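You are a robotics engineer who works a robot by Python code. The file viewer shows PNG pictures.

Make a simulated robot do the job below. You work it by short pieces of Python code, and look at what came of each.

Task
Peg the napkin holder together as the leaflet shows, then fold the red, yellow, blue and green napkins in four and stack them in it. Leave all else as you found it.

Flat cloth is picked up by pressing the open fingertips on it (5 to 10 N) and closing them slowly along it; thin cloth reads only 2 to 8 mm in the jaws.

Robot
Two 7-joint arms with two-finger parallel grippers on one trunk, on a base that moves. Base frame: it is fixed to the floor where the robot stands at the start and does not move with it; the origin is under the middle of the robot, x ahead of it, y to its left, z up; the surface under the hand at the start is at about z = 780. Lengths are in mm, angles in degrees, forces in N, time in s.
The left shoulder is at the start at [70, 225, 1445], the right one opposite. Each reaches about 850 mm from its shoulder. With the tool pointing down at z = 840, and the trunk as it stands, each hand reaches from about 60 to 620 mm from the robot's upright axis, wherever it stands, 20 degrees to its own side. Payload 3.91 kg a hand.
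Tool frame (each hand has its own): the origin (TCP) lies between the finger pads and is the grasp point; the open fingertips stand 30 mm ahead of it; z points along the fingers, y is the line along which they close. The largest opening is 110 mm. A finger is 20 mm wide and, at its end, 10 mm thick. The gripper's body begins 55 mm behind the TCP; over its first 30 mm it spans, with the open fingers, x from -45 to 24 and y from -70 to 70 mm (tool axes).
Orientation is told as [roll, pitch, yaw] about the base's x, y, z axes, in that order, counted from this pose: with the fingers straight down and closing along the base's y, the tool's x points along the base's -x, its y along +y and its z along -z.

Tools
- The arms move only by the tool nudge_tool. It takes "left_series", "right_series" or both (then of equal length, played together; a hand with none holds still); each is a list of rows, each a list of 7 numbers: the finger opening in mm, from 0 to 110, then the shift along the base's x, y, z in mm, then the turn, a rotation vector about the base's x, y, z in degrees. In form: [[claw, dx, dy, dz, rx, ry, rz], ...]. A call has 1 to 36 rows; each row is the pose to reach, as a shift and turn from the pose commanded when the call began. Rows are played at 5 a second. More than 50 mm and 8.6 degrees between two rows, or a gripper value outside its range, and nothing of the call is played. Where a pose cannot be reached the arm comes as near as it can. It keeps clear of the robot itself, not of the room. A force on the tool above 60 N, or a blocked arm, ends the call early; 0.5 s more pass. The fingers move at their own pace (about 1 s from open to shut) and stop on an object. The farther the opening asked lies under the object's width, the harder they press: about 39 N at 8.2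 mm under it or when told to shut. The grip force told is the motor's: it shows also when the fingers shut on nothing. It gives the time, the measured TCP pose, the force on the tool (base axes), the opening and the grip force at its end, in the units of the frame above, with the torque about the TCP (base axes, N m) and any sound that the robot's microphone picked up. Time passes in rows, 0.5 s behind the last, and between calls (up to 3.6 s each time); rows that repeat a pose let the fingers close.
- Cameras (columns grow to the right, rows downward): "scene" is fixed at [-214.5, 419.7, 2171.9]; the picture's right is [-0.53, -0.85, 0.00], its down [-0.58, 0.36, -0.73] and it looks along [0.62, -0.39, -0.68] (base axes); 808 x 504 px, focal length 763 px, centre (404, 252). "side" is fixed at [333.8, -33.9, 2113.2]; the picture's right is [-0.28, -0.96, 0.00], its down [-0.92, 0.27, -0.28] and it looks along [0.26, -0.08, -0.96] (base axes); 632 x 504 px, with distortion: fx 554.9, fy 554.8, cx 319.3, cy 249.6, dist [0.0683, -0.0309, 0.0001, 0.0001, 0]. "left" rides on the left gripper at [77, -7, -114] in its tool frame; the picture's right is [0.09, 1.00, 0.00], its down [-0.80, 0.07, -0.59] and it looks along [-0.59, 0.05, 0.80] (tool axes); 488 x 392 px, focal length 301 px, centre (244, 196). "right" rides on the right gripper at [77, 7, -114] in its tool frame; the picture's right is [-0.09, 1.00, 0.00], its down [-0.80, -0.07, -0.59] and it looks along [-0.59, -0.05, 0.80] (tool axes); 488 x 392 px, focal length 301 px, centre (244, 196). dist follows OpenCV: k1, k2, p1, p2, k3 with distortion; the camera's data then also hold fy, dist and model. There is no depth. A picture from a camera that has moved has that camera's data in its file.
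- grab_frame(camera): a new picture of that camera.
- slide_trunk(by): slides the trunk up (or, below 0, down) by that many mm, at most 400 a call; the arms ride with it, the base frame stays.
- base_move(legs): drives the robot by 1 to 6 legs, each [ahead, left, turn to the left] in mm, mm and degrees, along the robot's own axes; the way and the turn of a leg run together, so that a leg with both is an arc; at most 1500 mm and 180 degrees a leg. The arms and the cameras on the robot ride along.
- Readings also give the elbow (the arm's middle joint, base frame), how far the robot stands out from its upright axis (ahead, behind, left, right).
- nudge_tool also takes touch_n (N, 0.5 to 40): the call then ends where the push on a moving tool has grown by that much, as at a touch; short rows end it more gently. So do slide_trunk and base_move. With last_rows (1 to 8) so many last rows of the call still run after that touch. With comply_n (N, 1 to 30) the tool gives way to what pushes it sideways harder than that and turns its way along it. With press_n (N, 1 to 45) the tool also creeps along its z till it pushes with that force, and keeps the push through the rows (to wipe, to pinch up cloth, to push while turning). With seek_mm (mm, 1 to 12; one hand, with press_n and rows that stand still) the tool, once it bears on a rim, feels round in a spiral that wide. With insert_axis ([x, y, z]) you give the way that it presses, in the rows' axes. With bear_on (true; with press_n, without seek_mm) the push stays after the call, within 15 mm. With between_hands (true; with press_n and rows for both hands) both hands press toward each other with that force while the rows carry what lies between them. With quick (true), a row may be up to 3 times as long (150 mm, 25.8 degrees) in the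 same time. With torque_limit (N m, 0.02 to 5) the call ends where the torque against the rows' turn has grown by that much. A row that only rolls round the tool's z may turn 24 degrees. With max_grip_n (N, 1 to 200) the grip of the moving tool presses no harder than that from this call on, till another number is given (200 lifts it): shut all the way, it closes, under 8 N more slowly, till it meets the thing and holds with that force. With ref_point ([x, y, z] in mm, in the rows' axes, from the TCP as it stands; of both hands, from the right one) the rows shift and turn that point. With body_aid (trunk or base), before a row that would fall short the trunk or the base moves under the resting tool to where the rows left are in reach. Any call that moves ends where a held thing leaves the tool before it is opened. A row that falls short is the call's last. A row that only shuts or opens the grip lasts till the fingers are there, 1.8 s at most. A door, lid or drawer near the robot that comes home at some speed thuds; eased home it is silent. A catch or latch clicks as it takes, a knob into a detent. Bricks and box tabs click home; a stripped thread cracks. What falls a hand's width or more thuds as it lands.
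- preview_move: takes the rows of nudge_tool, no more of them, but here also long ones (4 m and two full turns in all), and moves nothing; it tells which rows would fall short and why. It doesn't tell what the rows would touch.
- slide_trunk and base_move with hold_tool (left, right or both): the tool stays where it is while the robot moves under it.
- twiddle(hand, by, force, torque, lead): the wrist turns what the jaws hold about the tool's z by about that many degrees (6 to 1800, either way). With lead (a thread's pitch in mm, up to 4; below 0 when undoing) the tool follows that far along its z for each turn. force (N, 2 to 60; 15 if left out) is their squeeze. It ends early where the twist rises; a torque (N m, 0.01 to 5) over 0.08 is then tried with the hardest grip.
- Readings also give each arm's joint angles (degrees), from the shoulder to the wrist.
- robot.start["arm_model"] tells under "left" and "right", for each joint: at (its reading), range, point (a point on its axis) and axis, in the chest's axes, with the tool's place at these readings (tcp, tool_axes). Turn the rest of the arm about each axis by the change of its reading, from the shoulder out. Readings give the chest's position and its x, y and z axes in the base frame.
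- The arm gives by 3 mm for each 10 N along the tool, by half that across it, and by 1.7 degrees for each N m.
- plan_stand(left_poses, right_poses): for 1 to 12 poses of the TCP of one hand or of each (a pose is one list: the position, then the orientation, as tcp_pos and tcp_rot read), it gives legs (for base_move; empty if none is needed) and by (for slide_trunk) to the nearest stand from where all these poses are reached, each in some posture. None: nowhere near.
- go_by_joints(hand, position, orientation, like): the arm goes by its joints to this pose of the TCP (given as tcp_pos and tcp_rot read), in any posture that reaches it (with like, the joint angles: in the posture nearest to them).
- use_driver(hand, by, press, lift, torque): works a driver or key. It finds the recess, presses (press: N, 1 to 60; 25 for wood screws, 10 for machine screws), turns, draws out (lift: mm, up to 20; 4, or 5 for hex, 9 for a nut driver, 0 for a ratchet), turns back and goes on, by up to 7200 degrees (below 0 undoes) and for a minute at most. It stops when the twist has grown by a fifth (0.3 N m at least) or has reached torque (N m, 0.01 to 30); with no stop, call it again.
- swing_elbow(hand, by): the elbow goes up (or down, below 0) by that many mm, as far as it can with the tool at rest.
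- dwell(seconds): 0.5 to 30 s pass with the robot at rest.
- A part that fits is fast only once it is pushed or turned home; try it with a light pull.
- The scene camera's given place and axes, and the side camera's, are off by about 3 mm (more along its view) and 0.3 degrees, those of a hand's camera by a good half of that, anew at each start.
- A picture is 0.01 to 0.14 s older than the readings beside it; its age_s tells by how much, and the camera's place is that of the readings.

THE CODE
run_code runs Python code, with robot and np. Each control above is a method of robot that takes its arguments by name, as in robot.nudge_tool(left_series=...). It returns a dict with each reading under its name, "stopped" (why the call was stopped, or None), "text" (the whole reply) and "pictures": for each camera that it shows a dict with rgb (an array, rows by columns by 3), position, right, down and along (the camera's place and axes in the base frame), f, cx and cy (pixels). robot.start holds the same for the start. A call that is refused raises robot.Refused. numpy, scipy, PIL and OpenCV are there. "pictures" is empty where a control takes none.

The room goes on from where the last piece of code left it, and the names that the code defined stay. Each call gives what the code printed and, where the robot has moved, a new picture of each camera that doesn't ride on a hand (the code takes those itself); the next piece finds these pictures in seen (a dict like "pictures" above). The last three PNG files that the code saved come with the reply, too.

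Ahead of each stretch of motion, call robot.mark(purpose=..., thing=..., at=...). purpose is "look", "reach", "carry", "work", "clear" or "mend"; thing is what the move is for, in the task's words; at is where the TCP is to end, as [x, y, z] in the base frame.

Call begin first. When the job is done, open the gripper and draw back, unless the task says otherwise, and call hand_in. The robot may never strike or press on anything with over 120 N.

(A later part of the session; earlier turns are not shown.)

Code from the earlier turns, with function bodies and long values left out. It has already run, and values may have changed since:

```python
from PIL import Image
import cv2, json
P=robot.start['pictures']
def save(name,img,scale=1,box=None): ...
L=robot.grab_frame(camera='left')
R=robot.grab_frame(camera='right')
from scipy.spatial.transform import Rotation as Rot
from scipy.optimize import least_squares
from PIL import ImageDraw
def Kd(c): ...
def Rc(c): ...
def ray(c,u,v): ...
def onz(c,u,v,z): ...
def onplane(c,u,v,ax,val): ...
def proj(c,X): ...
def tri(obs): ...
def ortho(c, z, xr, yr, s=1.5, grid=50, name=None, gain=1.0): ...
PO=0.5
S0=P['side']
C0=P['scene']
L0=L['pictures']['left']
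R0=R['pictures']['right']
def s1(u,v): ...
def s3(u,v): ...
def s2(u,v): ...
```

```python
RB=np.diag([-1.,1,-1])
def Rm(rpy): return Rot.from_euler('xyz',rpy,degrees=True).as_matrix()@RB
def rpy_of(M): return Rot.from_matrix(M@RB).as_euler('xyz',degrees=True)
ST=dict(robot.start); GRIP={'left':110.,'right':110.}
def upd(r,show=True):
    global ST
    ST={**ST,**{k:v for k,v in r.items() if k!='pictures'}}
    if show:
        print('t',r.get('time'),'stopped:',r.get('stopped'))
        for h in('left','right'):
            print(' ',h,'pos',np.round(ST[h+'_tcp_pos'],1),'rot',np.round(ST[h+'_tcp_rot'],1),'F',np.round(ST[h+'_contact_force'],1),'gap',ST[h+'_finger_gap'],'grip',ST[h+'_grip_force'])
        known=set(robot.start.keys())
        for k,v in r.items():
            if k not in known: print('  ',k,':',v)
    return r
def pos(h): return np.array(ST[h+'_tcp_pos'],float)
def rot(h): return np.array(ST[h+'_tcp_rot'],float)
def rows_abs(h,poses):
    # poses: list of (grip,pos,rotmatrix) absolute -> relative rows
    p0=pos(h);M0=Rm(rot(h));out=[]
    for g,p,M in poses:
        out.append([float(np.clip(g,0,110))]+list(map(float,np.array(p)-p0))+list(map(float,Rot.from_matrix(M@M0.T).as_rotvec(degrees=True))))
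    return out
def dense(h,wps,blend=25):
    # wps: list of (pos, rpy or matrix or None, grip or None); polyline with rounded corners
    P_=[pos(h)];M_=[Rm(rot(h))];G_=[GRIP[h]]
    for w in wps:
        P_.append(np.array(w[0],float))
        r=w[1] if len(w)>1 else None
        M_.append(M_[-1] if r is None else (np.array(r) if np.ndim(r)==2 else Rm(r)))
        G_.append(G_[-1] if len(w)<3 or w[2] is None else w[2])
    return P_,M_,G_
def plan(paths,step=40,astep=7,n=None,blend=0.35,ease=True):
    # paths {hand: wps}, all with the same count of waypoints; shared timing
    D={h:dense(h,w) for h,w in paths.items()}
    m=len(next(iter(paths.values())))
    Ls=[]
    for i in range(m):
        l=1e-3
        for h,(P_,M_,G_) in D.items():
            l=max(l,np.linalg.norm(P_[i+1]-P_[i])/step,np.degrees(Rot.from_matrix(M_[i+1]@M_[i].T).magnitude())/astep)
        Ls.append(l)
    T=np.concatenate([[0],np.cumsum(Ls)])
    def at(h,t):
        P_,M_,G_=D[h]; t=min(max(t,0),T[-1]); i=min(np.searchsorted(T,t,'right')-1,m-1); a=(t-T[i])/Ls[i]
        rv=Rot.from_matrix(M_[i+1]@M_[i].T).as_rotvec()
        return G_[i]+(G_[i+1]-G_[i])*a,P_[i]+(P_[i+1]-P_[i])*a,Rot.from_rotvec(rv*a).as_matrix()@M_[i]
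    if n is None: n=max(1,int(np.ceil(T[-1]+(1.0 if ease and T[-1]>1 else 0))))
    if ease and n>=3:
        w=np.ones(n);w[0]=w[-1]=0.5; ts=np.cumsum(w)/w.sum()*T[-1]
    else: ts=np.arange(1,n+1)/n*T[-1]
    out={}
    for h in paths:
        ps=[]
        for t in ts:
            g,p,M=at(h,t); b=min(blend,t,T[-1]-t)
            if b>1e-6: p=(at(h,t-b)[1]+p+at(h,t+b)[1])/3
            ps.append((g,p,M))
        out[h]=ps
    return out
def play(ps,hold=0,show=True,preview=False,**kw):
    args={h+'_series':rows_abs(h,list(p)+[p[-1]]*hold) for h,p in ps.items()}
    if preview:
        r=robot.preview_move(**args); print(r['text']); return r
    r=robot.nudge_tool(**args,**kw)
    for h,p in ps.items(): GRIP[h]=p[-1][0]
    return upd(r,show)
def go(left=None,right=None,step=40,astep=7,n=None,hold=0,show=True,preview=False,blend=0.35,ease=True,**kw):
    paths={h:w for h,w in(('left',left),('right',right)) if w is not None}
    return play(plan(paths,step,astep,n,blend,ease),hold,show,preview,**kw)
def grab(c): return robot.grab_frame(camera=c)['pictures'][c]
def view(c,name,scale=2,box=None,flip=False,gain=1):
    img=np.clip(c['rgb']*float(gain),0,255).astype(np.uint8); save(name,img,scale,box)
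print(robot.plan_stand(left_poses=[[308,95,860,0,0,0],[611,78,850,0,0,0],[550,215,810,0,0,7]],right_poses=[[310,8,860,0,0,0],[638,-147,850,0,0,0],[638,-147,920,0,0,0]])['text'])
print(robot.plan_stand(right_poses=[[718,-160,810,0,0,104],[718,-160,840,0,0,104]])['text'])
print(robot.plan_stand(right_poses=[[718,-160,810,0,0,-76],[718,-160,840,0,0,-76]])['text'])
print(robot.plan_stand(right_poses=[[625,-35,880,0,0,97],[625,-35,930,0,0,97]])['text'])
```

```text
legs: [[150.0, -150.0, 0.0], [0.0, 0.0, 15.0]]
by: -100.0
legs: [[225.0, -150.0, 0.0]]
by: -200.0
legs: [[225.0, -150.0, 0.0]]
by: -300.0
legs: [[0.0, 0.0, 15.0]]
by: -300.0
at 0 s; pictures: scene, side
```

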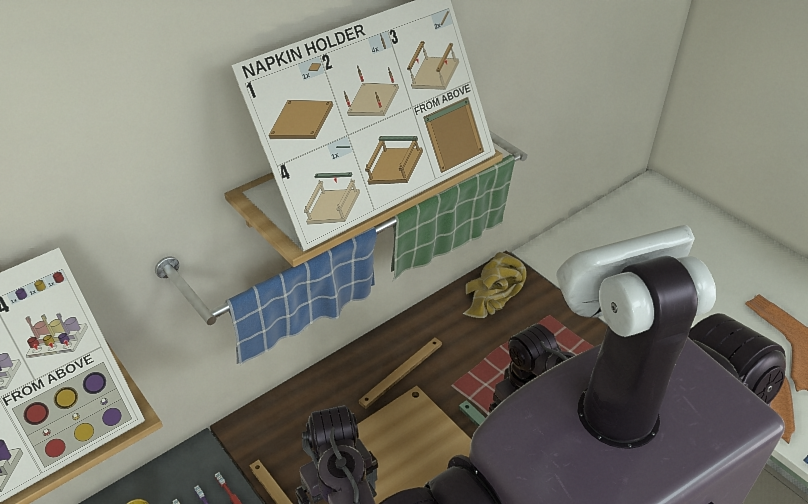

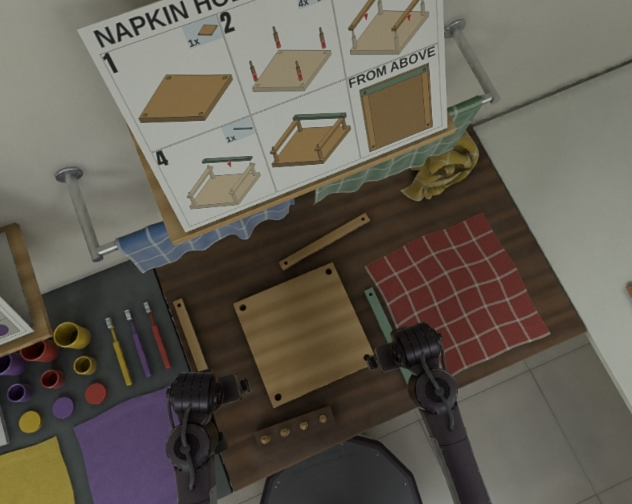

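```python
AM=robot.start['arm_model']
def fk(h,q):
    m=AM[h];R_=np.eye(3);t=np.zeros(3);pts=[]
    for i in range(7):
        a=np.array(m['axis'][i]);a=a/np.linalg.norm(a);p=np.array(m['point'][i])
        pts.append(R_@p+t)
        Q=Rot.from_rotvec(a*np.radians(q[i]-m['at'][i])).as_matrix()
        t=t+R_@(p-Q@p);R_=R_@Q
    return R_@np.array(m['tcp'])+t,R_@np.array(m['tool_axes']).T,np.array(pts)
def chest(base=None,z=None):
    if base is None:
        return np.array(ST['chest position'],float)+(0 if z is None else np.array([0,0,z-ST['chest position'][2]])),np.array(ST['chest axes']).T
    Rz=Rot.from_euler('z',base[2],degrees=True).as_matrix()
    return np.array([base[0],base[1],z])+Rz@np.array([5,-1.5,0]),Rz
def ik(h,p,rpy,base=None,z=None,q0=None,tries=4):
    c,C=chest(base,z);M=Rm(rpy) if np.ndim(rpy)==1 else rpy
    pt=C.T@(np.array(p)-c);Mt=C.T@M
    rg=np.array(AM[h]['range']);lo=rg[:,0]+2;hi=rg[:,1]-2;mid=(lo+hi)/2;hw=(hi-lo)/2
    def f(q):
        a,B,_=fk(h,q)
        return np.concatenate([a-pt,3*Rot.from_matrix(B@Mt.T).as_rotvec(degrees=True),1.0*((q-mid)/hw)**4])
    best=None;rs=np.random.RandomState(0)
    for k in range(tries):
        s=np.array(q0 if q0 is not None else ST[h+'_joint angles'],float)+(rs.randn(7)*35 if k else 0)
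        r=least_squares(f,np.clip(s,lo+1,hi-1),bounds=(lo,hi),max_nfev=60)
        if best is None or r.cost<best.cost-1e-2: best=r
        if np.linalg.norm(best.fun[:6])<0.5: break
    a,B,pts=fk(h,best.x)
    return round(float(np.linalg.norm(best.fun[:6])),1),best.x.round(0).astype(int).tolist(),(C@pts[3]+c).round(0).astype(int).tolist()
for z in(1295,1200):
  print(z)
  for h,p,r in[('left',(308,95,950),(0,0,0)),('left',(308,50,850),(0,0,0)),('left',(611,78,830),(0,0,0)),('left',(611,78,920),(0,0,0)),('right',(638,-147,830),(0,0,0)),('right',(638,-147,920),(0,0,0)),('right',(310,8,930),(0,0,0)),('left',(550,215,805),(0,0,7)),('right',(718,-160,805),(0,0,104)),('right',(718,-160,805),(0,0,-76)),('right',(625,-35,880),(0,0,97)),('right',(625,-35,880),(0,0,-83))]:
    print('  ',h,p,r,ik(h,p,r,(0,0,0),z),ik(h,p,r,(0,0,7),z)[0])
```

```text
1295
   left (308, 95, 950) (0, 0, 0) (6.4, [-16, 8, -27, 133, 0, -113, 29], [8, 259, 1004]) 8.9
   left (308, 50, 850) (0, 0, 0) (0.0, [-11, 12, -40, 115, 13, -99, 29], [30, 274, 1002]) 0.0
   left (611, 78, 830) (0, 0, 0) (0.0, [47, -4, -17, 34, -46, -76, 60], [302, 199, 1104]) 0.0
   left (611, 78, 920) (0, 0, 0) (0.0, [43, -10, -1, 52, -51, -99, 57], [287, 174, 1092]) 0.0
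   right (638, -147, 830) (0, 0, 0) (0.0, [50, 0, -12, 29, -39, -75, 46], [313, -223, 1117]) 0.0
   right (638, -147, 920) (0, 0, 0) (0.0, [45, -4, 2, 50, -41, -96, 42], [297, -205, 1098]) 0.0
   right (310, 8, 930) (0, 0, 0) (1.3, [-4, 3, -44, 118, 0, -113, 44], [68, -230, 995]) 0.6
   left (550, 215, 805) (0, 0, 7) (0.0, [23, 3, 3, 65, -41, -88, 44], [207, 241, 1027]) 0.0
   right (718, -160, 805) (0, 0, 104) (39.4, [60, -5, -3, 7, 0, -58, -98], [340, -199, 1164]) 21.0
   right (718, -160, 805) (0, 0, -76) (39.5, [60, -5, -3, 7, 0, -58, 82], [340, -199, 1164]) 21.1
   right (625, -35, 880) (0, 0, 97) (0.0, [54, -9, -16, 28, -49, -79, -32], [323, -174, 1139]) 0.0
   right (625, -35, 880) (0, 0, -83) (0.0, [46, -11, -12, 40, -25, -87, 125], [296, -164, 1106]) 0.0
1200
   left (308, 95, 950) (0, 0, 0) (52.9, [-15, 8, -28, 142, 0, -113, 29], [15, 255, 907]) 50.9
   left (308, 50, 850) (0, 0, 0) (6.4, [-11, 8, -36, 128, 0, -113, 36], [33, 253, 904]) 7.8
   left (611, 78, 830) (0, 0, 0) (0.0, [37, -9, -16, 61, 15, -100, 3], [267, 171, 978]) 0.0
   left (611, 78, 920) (0, 0, 0) (0.0, [43, -8, -18, 69, 18, -113, 2], [287, 177, 996]) 0.0
   right (638, -147, 830) (0, 0, 0) (0.0, [49, -3, 3, 44, -55, -95, 56], [310, -211, 1018]) 0.0
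   right (638, -147, 920) (0, 0, 0) (0.0, [46, -4, -11, 64, 15, -111, -3], [299, -201, 1006]) 3.6
   right (310, 8, 930) (0, 0, 0) (43.7, [-5, 4, -44, 132, 0, -113, 44], [63, -235, 900]) 42.7
   left (550, 215, 805) (0, 0, 7) (0.0, [21, 2, -6, 83, 17, -104, -4], [199, 231, 928]) 0.0
   right (718, -160, 805) (0, 0, 104) (14.0, [68, -5, -2, 7, 0, -72, -98], [356, -197, 1108]) 0.0
   right (718, -160, 805) (0, 0, -76) (14.0, [68, -5, -2, 7, 0, -72, 82], [356, -197, 1108]) 0.0
   right (625, -35, 880) (0, 0, 97) (0.0, [45, -13, -17, 56, 12, -103, -88], [291, -151, 1009]) 0.0
   right (625, -35, 880) (0, 0, -83) (0.0, [45, -13, -19, 56, 19, -103, 87], [292, -151, 1011]) 0.0
at 0 s; pictures: none, as the robot has not moved
```

```python
robot.mark(purpose='reach',thing='first post',at=[309,95,850])
go(left=[((309,95,975),(0,0,0),40)])
L1=grab('left');view(L1,'l.png',3)
```

```text
t 2.1 stopped: None
  left pos [307.8  94.9 976.1] rot [0.1 0.  0.1] F [ 0.6  0.3 -0.2] gap 40.4 grip 0.1
  right pos [ 387.3 -216.2  974.2] rot [0.  0.1 0. ] F [-0.2  1.4 -0.4] gap 110.0 grip 0.1
   left joints allow a turn about the tool's z of : [160.0, -190.0]
at 2 s; pictures: scene, side, l.png
```

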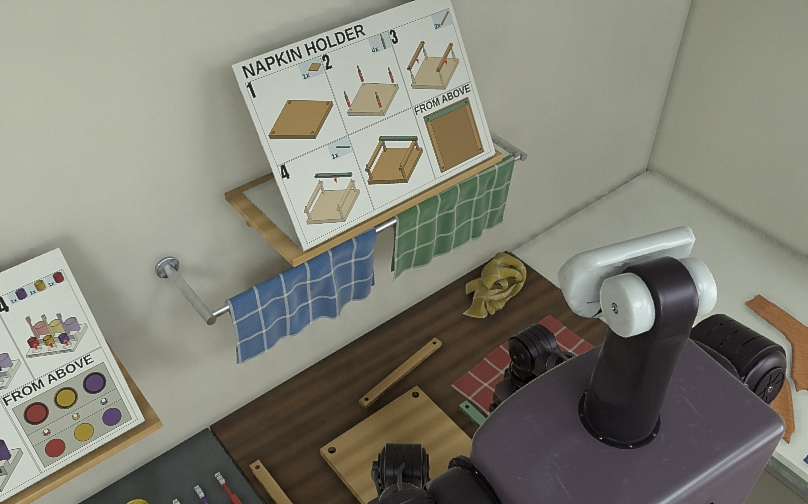

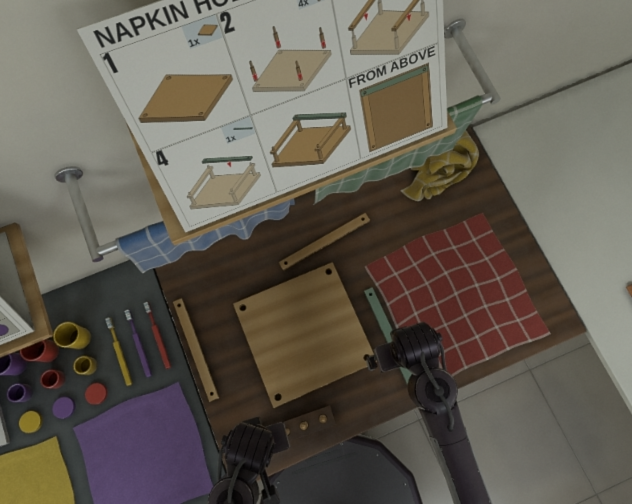

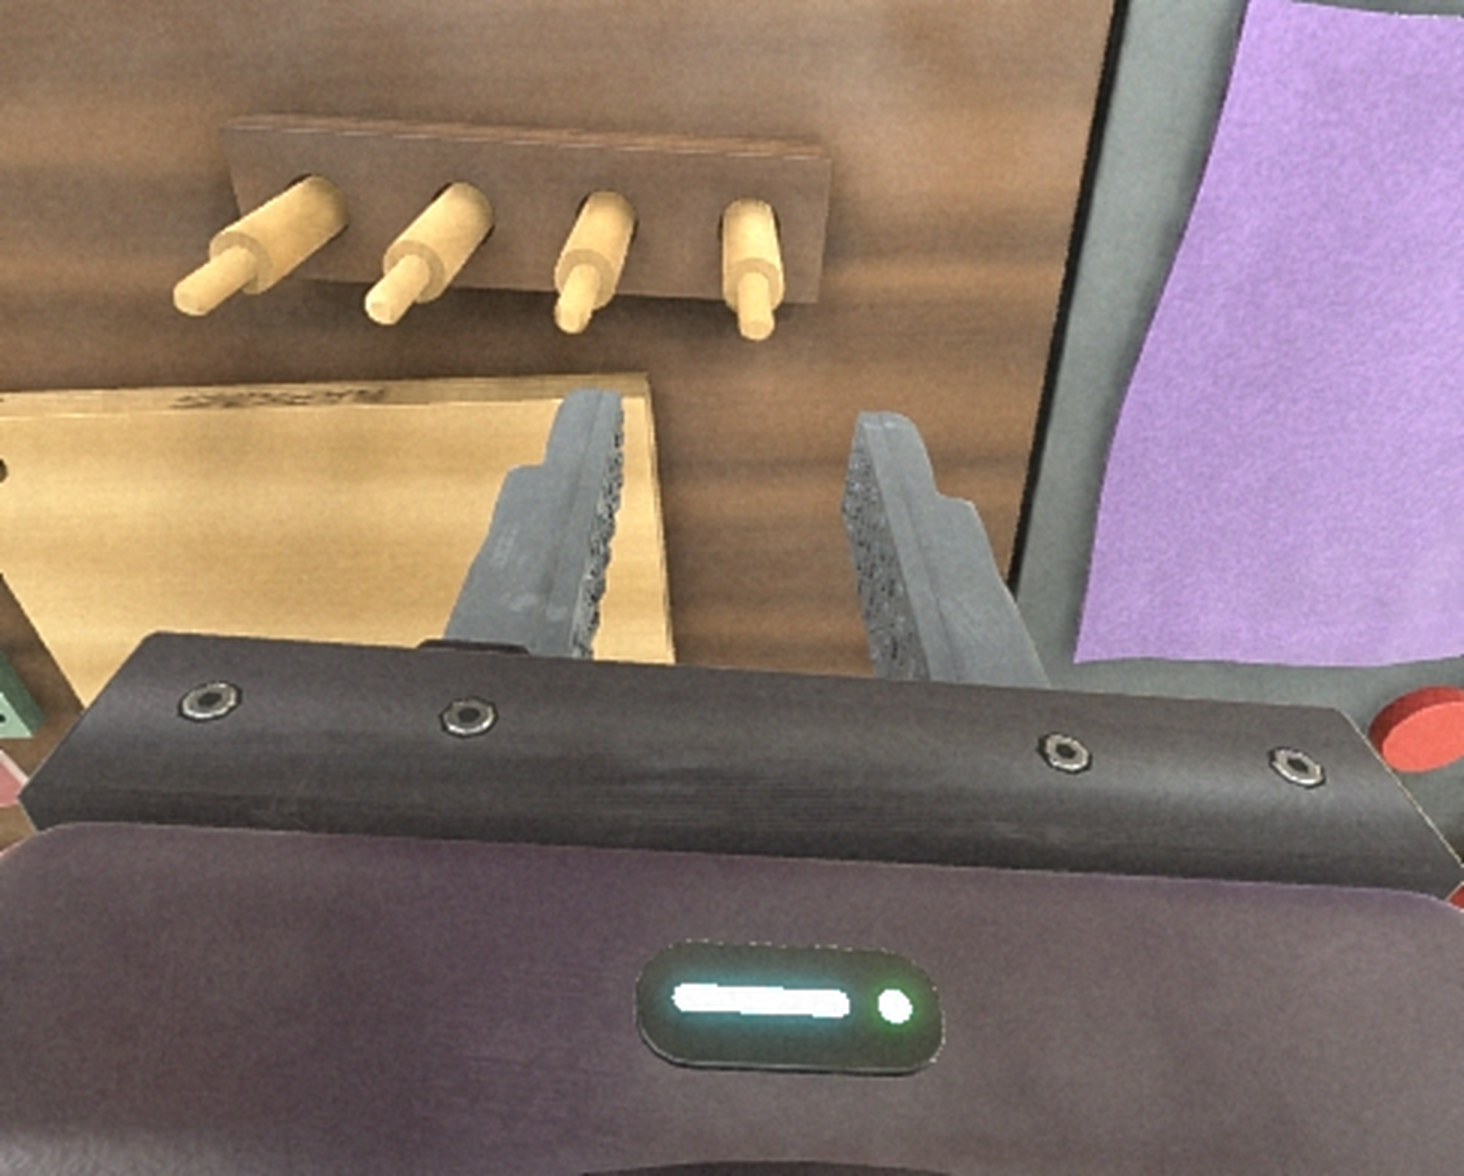

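```python
def l3(c,u,v): return (c,u/3,v/3)
def sp(u,v): return (S0,240+u/12,390+v/12)
tops=[(757,324),(572,317),(383,307),(191,298)]
sides=[(285,610),(527,522),(763,440),(995,358)]
for t,s in zip(tops,sides): print(tri([l3(L1,*t),sp(*s)]))
print('plate corner top',tri([l3(L1,650,397),(L0,298/2,14/2)]),tri([l3(L1,650,397),sp(405,218)]))
print('plate corner bottom',tri([l3(L1,647,375),(L0,304/2,7/2)]))
print('purple corner',tri([l3(L1,1075,662),(L0,666/2,286/2)]))
print('stand corner',tri([l3(L1,817,303),sp(175,510)]))
for nm,(u,v) in dict(top=(757,324),shoulder=(754,283),base=(751,225)).items():
    print(nm,onplane(L1,u/3,v/3,0,308).round(1))
view(L1,'l.png',8,(160,40,300,140))
```

```text
(array([306.6,  98.2, 879.3]), [3.1, 3.1])
(array([309.5,  53.9, 874.5]), [3.0, 3.0])
(array([311.1,   9.5, 874.5]), [2.3, 2.3])
(array([312.5, -34.3, 876.5]), [1.6, 1.6])
plate corner top (array([367.6,  71.6, 794.6]), [0.3, 0.3]) (array([366.2,  68.3, 794.6]), [3.7, 3.7])
plate corner bottom (array([366.6,  69.6, 777.6]), [0.2, 0.2])
purple corner (array([485.3, 267.3, 781.9]), [0.2, 0.2])
stand corner (array([327. , 121.7, 800.5]), [3.1, 3.1])
top [308.  101.5 876.5]
shoulder [308.  101.4 845.9]
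base [308.  101.6 788.3]
at 2 s; pictures: l.png
```

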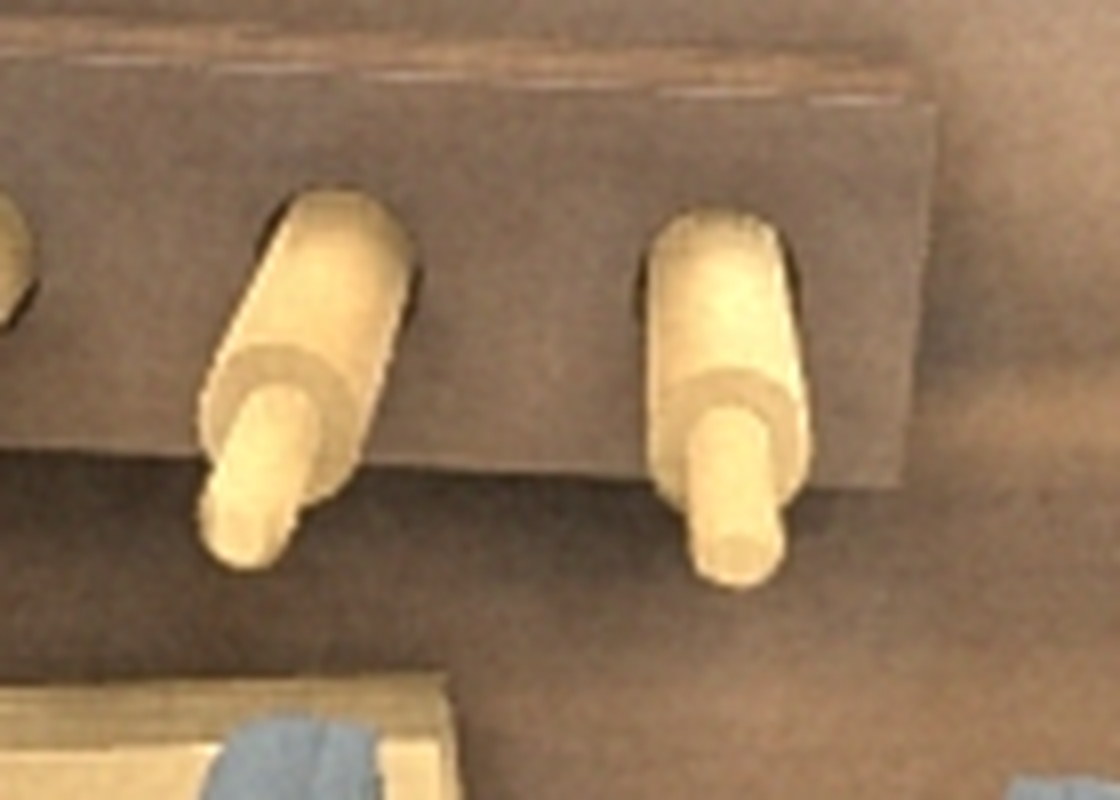

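```python
def tool2base(h,p): return pos(h)+Rm(rot(h))@np.array(p,float)
def base2tool(h,X): return Rm(rot(h)).T@(np.array(X,float)-pos(h))
for y in(-20.2,20.2):
    print(y,proj(L1,tool2base('left',(10,y,30)))*3,proj(L1,tool2base('left',(-10,y,30)))*3)
view(L1,'l.png',8,(140,110,360,240))
print({k:v for k,v in L1.items() if k!='rgb'})
```

```text
-20.2 [618.23064251 398.41396454] [616.74816215 498.32516478]
20.2 [850.54784266 417.49772876] [832.82632292 514.83263687]
{'position': array([ 230.1,   88.1, 1090.4]), 'right': array([-0.0901,  0.996 ,  0.0011]), 'down': array([0.8005, 0.0718, 0.595 ]), 'along': array([ 0.5925,  0.0545, -0.8037]), 'f': 301.1, 'cx': 244.0, 'cy': 196.0, 'age_s': 0.123}
at 2 s; pictures: l.png
```

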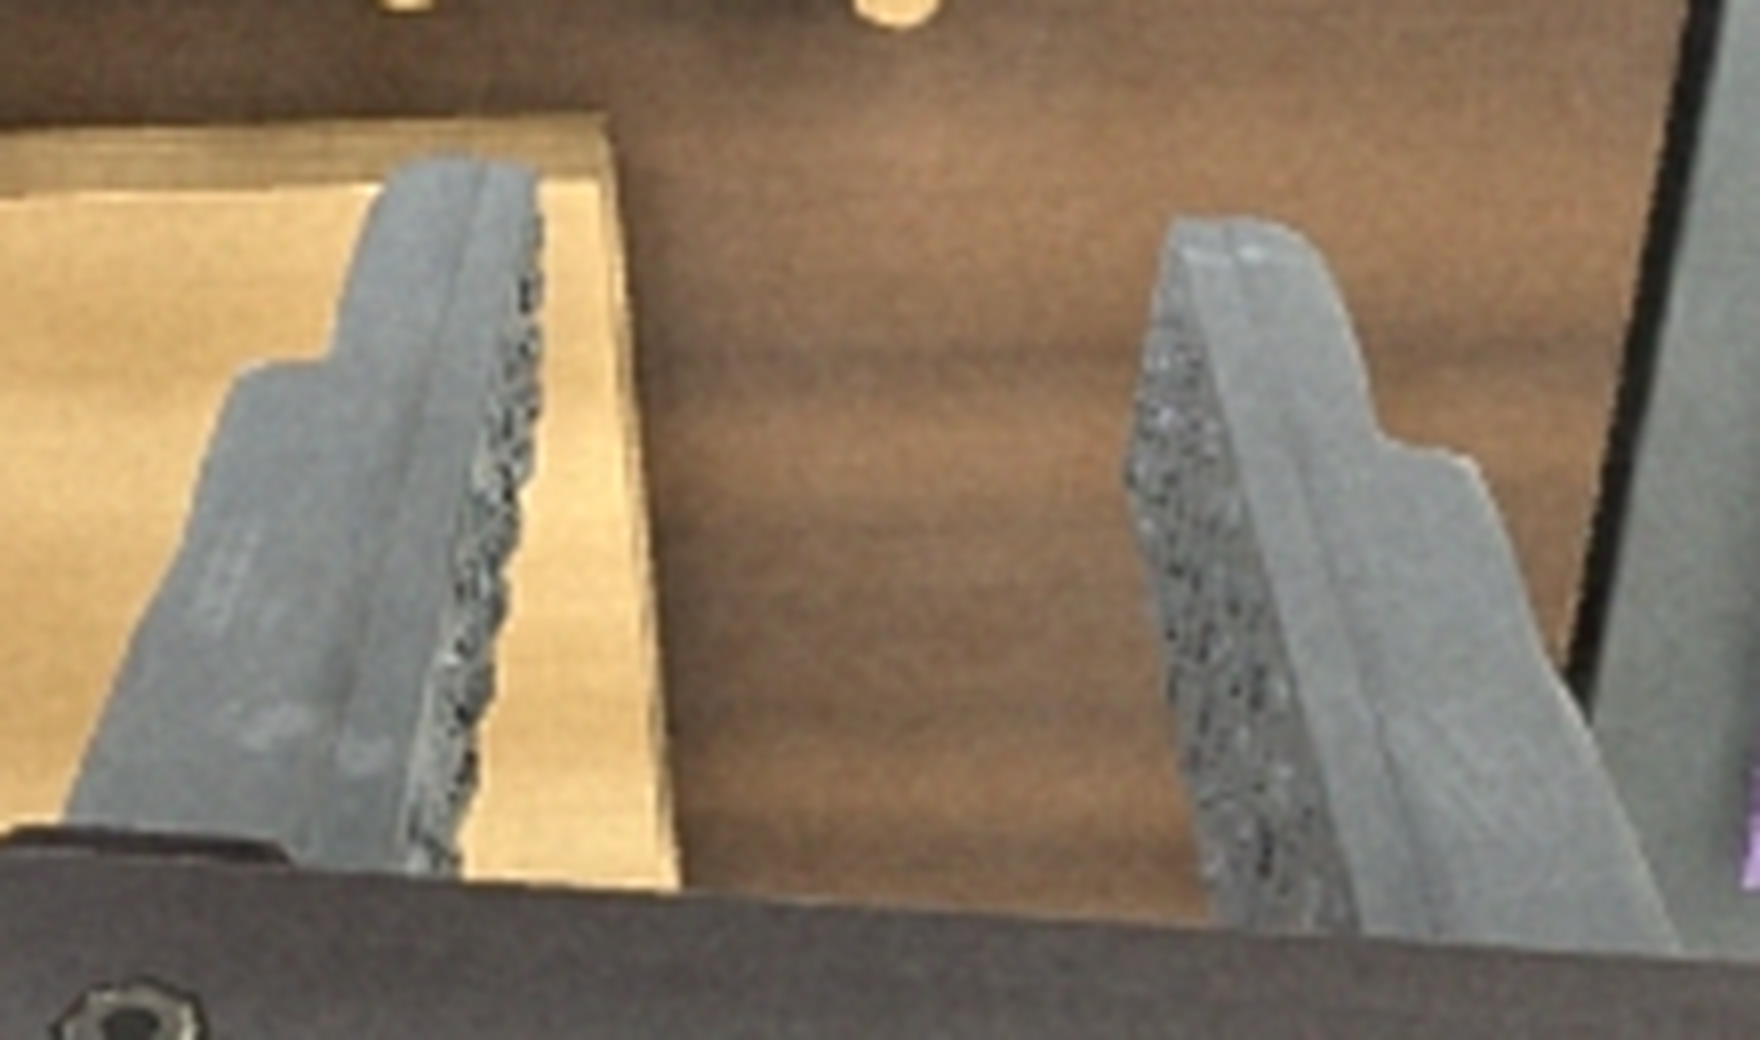

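```python
go(left=[((308,100.3,966),(0,0,0),32)],show=False)
upd(robot.slide_trunk(by=-120))
L2=grab('left');view(L2,'l.png',3)
R2=grab('right');view(R2,'r.png',3)
print(ST['chest position'])
```

```text
t 5.0 stopped: None
  left pos [307.5 100.6 846.1] rot [0.1 0.1 0.1] F [ 0.9  0.1 -0.1] gap 32.4 grip 0.2
  right pos [ 387.4 -216.3  854.9] rot [0.  0.1 0. ] F [-0.1 -0.7 -1.6] gap 110.0 grip 0.1
[2.4, -0.3, 1324.9]
at 5 s; pictures: scene, side, l.png, r.png
```

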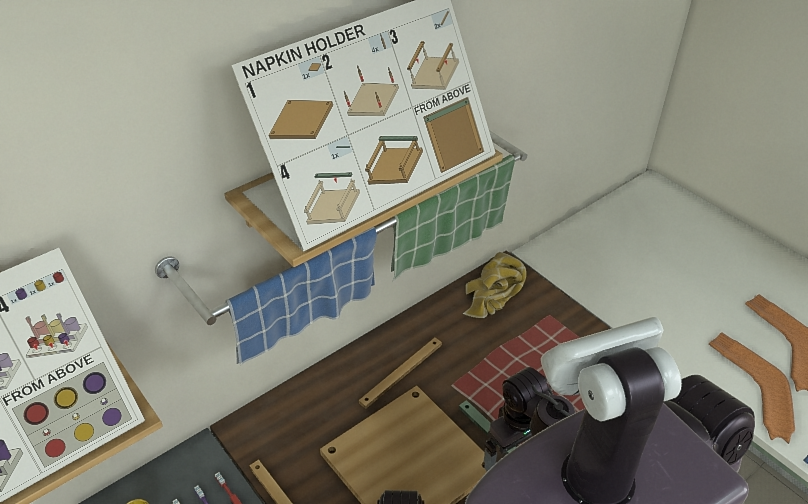

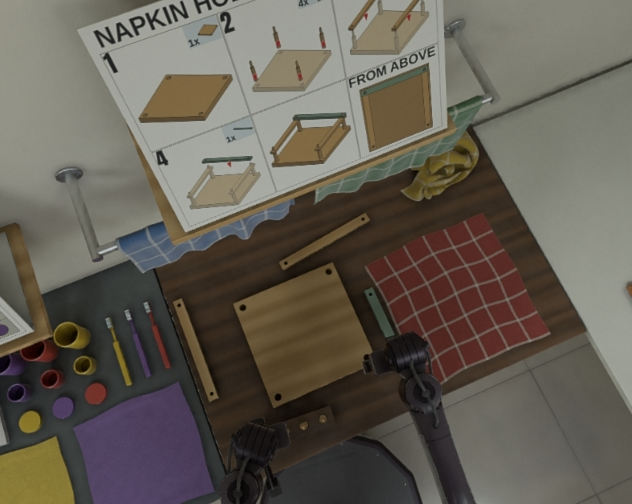

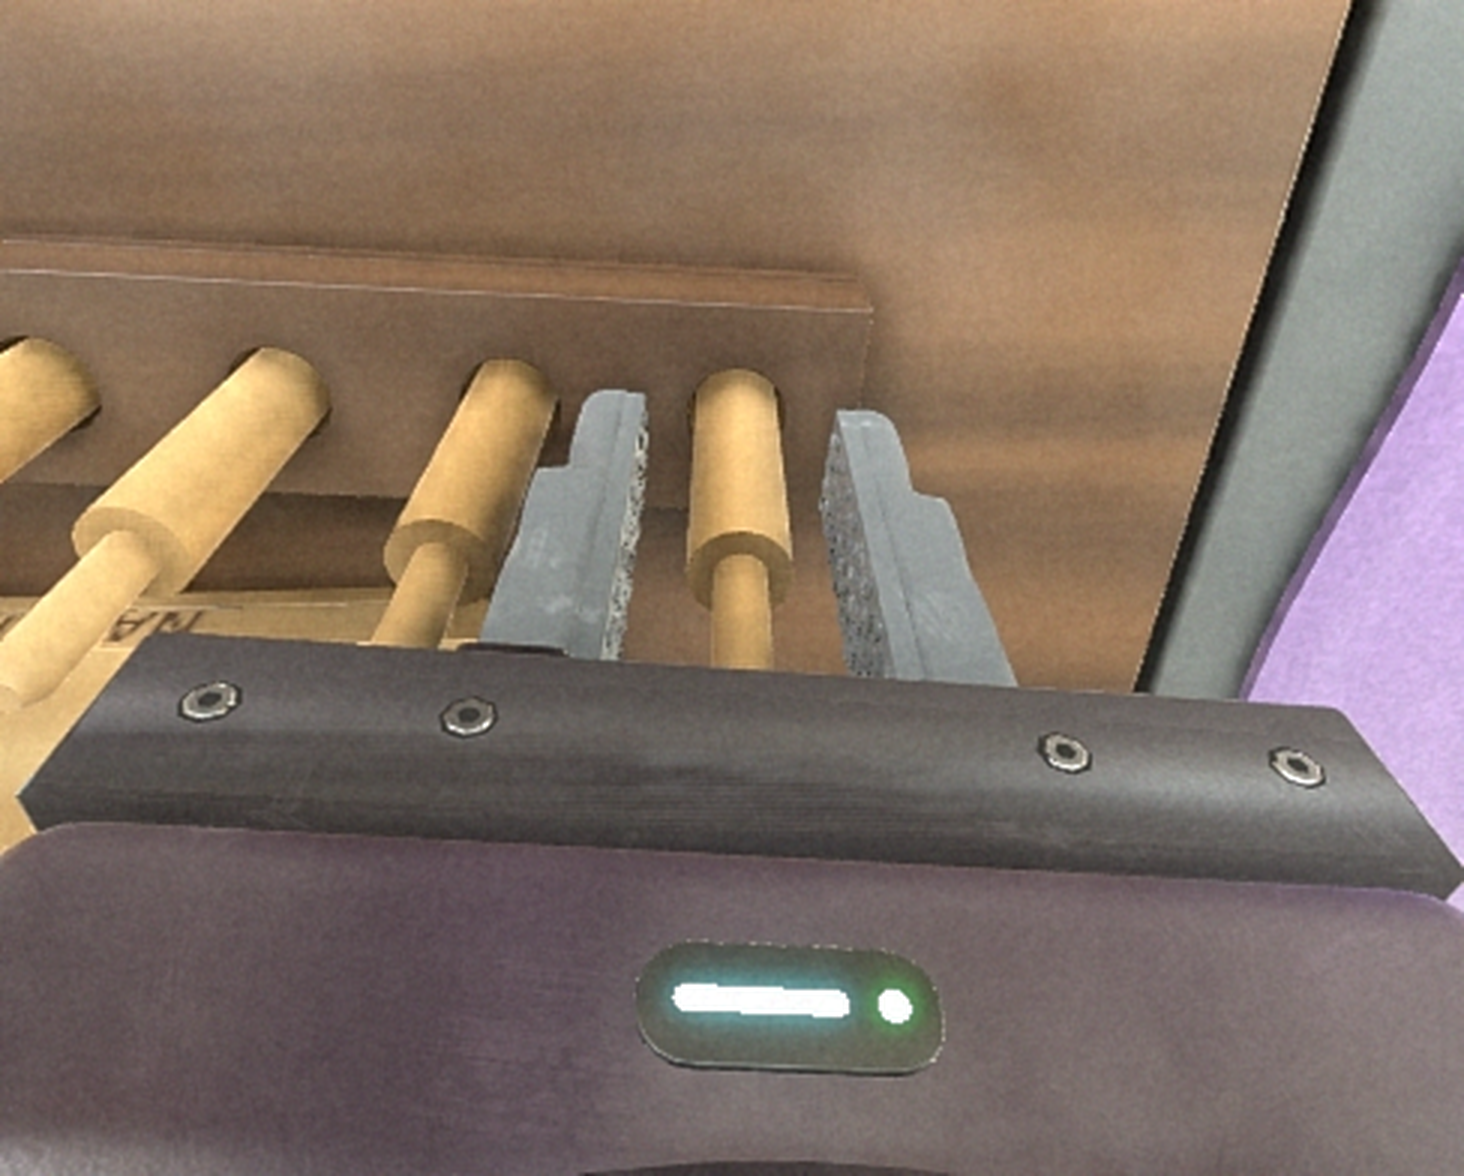

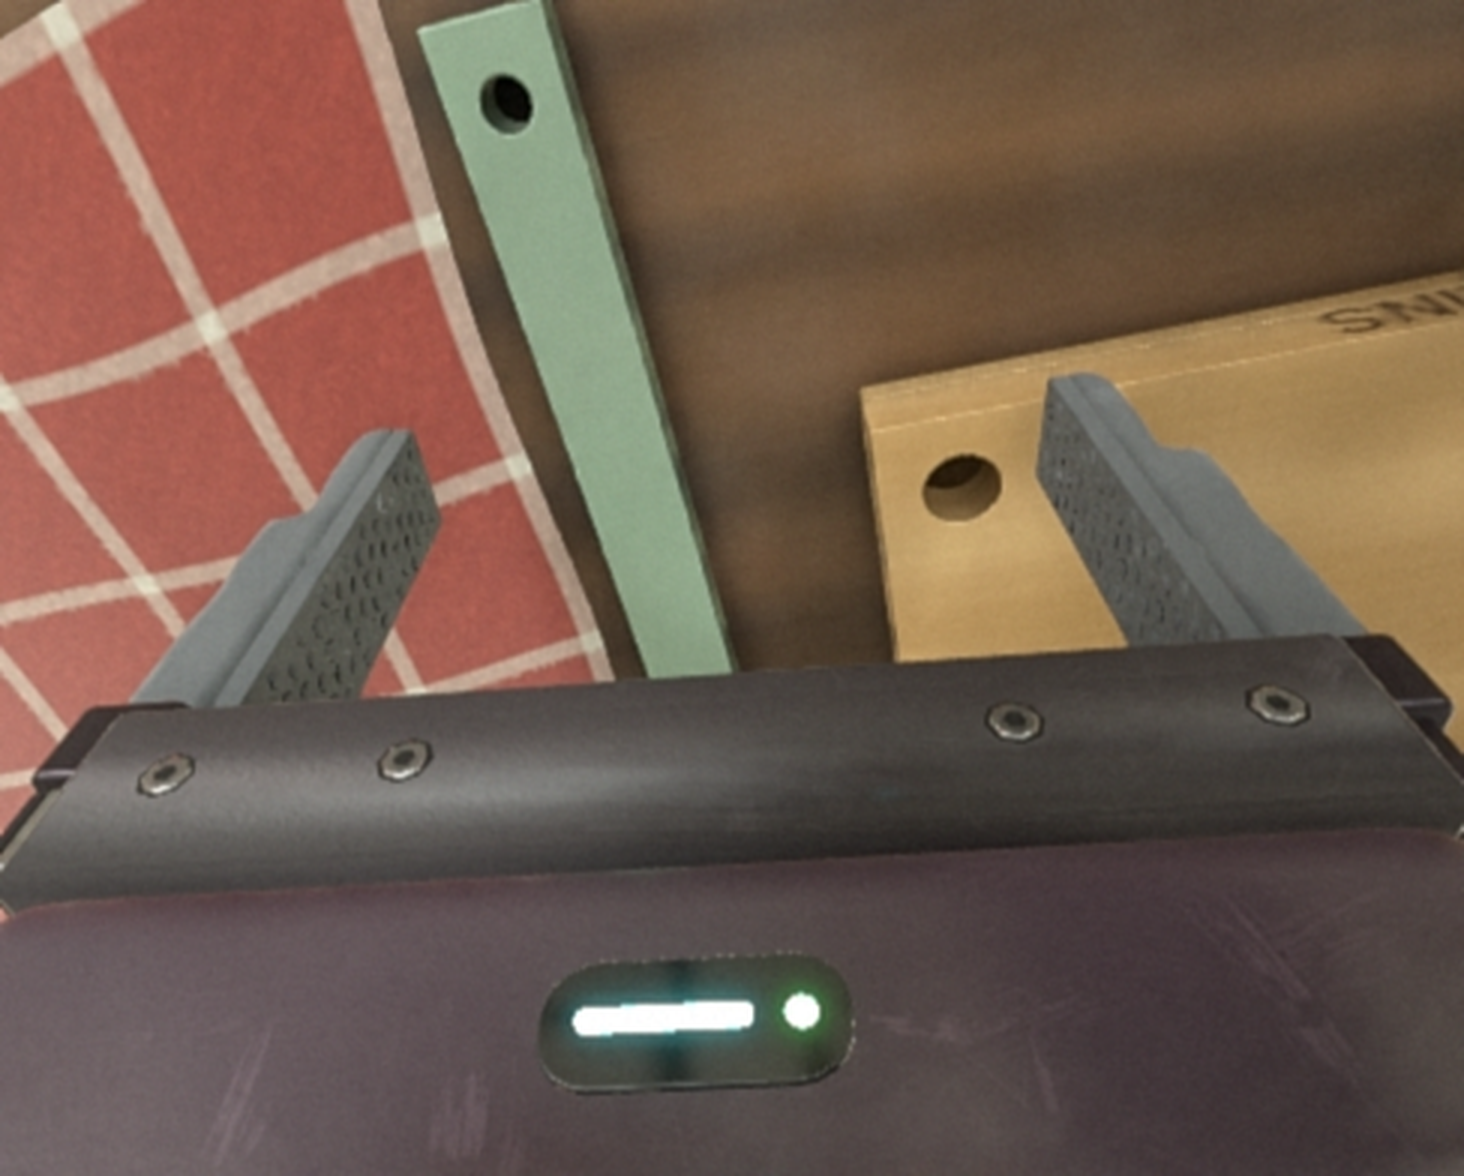

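```python
from scipy import ndimage as ndi
def samp(c,X):
    uv=proj(c,X); im=c['rgb'].astype(float)
    return np.stack([ndi.map_coordinates(im[...,k],[uv[...,1]-PO,uv[...,0]-PO],order=1,mode='nearest') for k in range(3)],-1)
def circ(c,xy,z,r,w=2.5,ang=(0,360),it=3,fixr=False,sign=1):
    xy=np.array(xy,float)[:2];a=np.radians(np.arange(ang[0],ang[1],6))
    for k in range(it):
        rr=np.arange(r-w,r+w,0.1)
        X=np.stack([xy[0]+np.cos(a)[:,None]*rr,xy[1]+np.sin(a)[:,None]*rr,np.full((len(a),len(rr)),z)],-1)
        g=ndi.gaussian_filter1d(samp(c,X).sum(-1),3,axis=1,order=1,mode='nearest')*sign
        re=rr[g.argmax(1)];Pp=xy+np.stack([np.cos(a),np.sin(a)],-1)*re[:,None]
        s=least_squares(lambda p:np.linalg.norm(Pp-p[:2],axis=1)-(r if fixr else p[2]),[*xy,r],loss='soft_l1',f_scale=0.2)
        xy=s.x[:2]; r=r if fixr else s.x[2]
    return xy.round(2),round(float(r),2),round(float(np.median(np.abs(s.fun))),2)
for z in(793,795,797,799):
    print(z,'NR',circ(R0,onz(R0,295,100.5,z),z,8),circ(R2,onz(R2,962/3,487/3,z),z,8))
for z in(788,790,792,794):
    print(z,'green near',circ(R0,onz(R0,392/2,24/2,z),z,4.7,w=2),circ(R2,onz(R2,506/3,104/3,z),z,4.7,w=2))
print('NL',circ(L0,onz(L0,130.5,29.5,796),796,8))
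print('shoulder1',tri([l3(L1,754,284),l3(L2,740,573)]))
print('shoulder2',tri([l3(L1,585,276),l3(L2,443,560)]))
print('shoulder3',tri([l3(L1,414,270),l3(L2,133,551)]))
print('stand corner near',tri([l3(L1,831,158),l3(L2,873,311)]))
print('plate corner R top/bottom',tri([(R0,548/2,171/2),l3(R2,871,432)]),tri([(R0,545/2,159/2),l3(R2,861,388)]))
```

```text
793 NR (array([ 416.34, -168.37]), 8.38, 0.1) (array([ 417.17, -167.45]), 8.63, 0.09)
795 NR (array([ 415.63, -168.65]), 8.32, 0.11) (array([ 415.96, -167.93]), 8.53, 0.09)
797 NR (array([ 414.9 , -168.93]), 8.25, 0.1) (array([ 414.74, -168.42]), 8.43, 0.1)
799 NR (array([ 414.2, -169.2]), 8.2, 0.11) (array([ 413.53, -168.9 ]), 8.33, 0.09)
788 green near (array([ 333.89, -252.53]), 4.43, 0.1) (array([ 333.5 , -252.26]), 4.64, 0.05)
790 green near (array([ 333.74, -252.24]), 4.4, 0.1) (array([ 333.25, -251.79]), 4.59, 0.01)
792 green near (array([ 333.58, -251.95]), 4.37, 0.1) (array([ 333.  , -251.32]), 4.54, 0.01)
794 green near (array([ 333.43, -251.66]), 4.34, 0.1) (array([ 332.75, -250.84]), 4.49, 0.09)
NL (array([386.79,  53.56]), 8.47, 0.1)
shoulder1 (array([305.9, 101.5, 853.2]), [0.5, 0.5])
shoulder2 (array([309.1,  57.4, 850.3]), [0.9, 0.9])
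shoulder3 (array([311.8,  12.3, 850. ]), [0.6, 0.6])
stand corner near (array([283. , 123. , 803.4]), [0.8, 0.8])
plate corner R top/bottom (array([ 396.3, -189. ,  802.5]), [0.0, 0.0]) (array([ 397.4, -188.5,  778.7]), [0.2, 0.2])
at 5 s; pictures: none, as the robot has not moved
```

```python
go(left=[((306.8,100.5,843),(0,0,0),0)],n=1,hold=2)
L3=grab('left')
robot.mark(purpose='carry',thing='first post',at=[612,81,843])
go(left=[((306.8,100.5,880),None,0),((340,99,895),None,0),((580,83,895),None,0),((608,81,878),None,0)],step=35)
L4=grab('left');view(L4,'l.png',3)
```

```text
t 5.6 stopped: None
  left pos [306.9 100.5 842.4] rot [-0.1 -0.3 -0.4] F [0.4 0.  0. ] gap 14.8 grip 39.2
  right pos [ 387.3 -216.2  854.5] rot [0.  0.1 0. ] F [-0.3 -0.7 -1.6] gap 110.0 grip 0.1
   left_mean force : [0.4, -0.2, -0.01]
   right_mean force : [-0.22, -0.67, -1.61]
   left joints allow a turn about the tool's z of : [250.0, -200.0]
t 8.3 stopped: None
  left pos [608.   80.9 878.1] rot [-0.2 -0.4 -0.4] F [-0.9  1.  -0.3] gap 14.7 grip 39.3
  right pos [ 387.2 -216.5  854.4] rot [0.  0.1 0. ] F [-0.3 -0.8 -1.3] gap 110.0 grip 0.0
   left joints allow a turn about the tool's z of : [270.0, -90.0]
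at 8 s; pictures: scene, side, l.png
```

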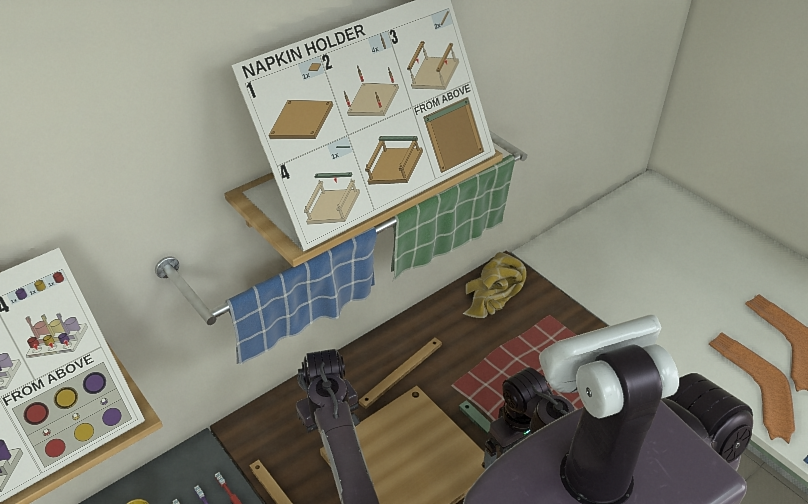

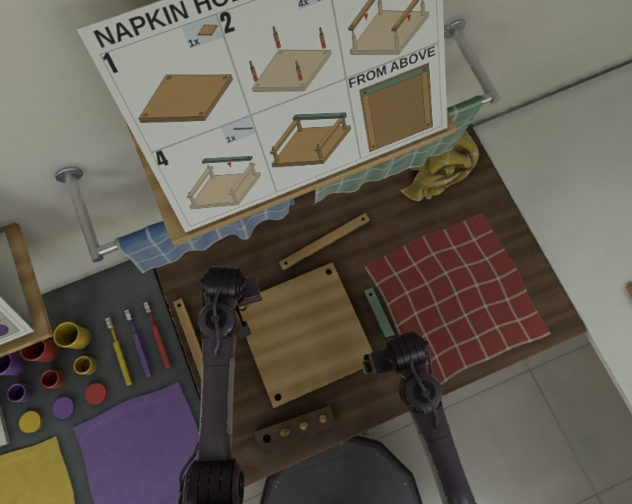

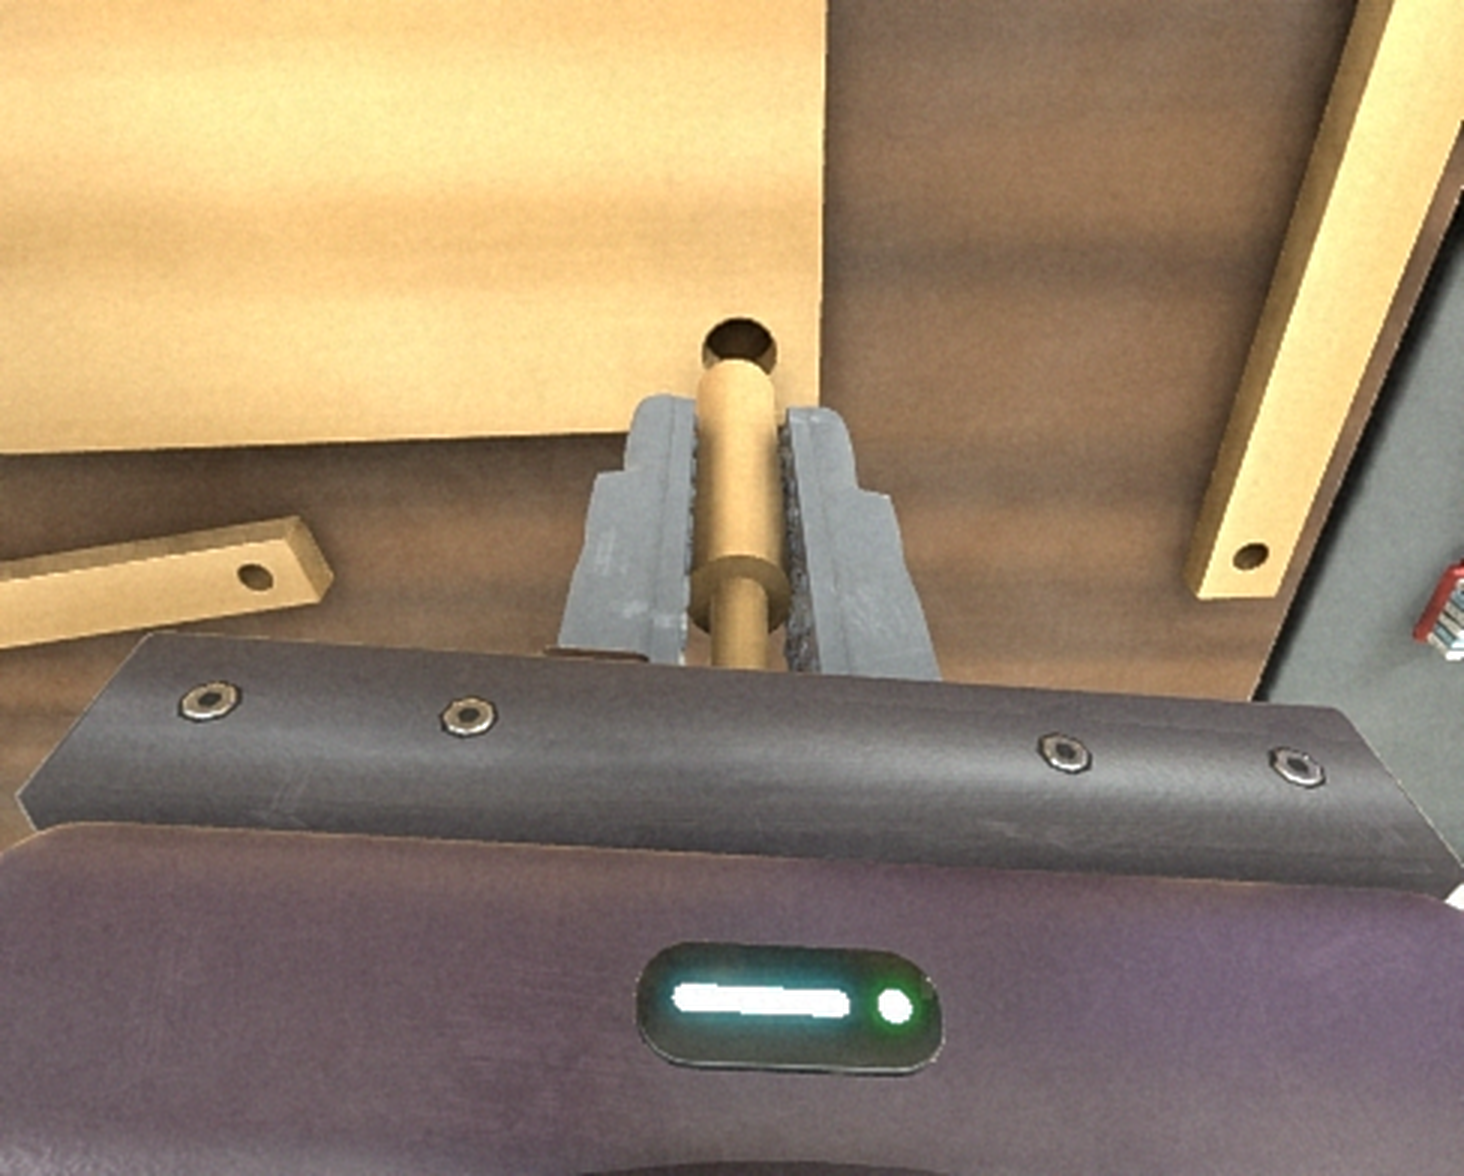

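```python
for z in(796,798,800): print(z,circ(L4,onz(L4,739.5/3,349/3,z),z,8.3,ang=(80,280),w=2))
for dx in(7,8,9):print('foot',dx,onplane(L4,735/3,359/3,0,608-dx).round(1))
# shoulder near edge in L3/L4 and post axis
print('shoulder near edge',onplane(L4,740/3,556/3,0,600).round(1))
print(base2tool('left',onz(L4,740/3,595/3,878.1+8.5)).round(1))
view(L4,'l.png',10,(205,90,290,230))
view(L3,'l3.png',10,(205,90,290,230))
```

```text
796 (array([609.85,  82.79]), 8.52, 0.05)
798 (array([609.02,  82.72]), 8.43, 0.05)
800 (array([608.19,  82.64]), 8.34, 0.01)
foot 7 [601.   81.1 819.8]
foot 8 [600.   81.  822.2]
foot 9 [599.   80.9 824.6]
shoulder near edge [600.   81.8 890.1]
[-1.4  1.7 -8.5]
at 8 s; pictures: l.png, l3.png
```

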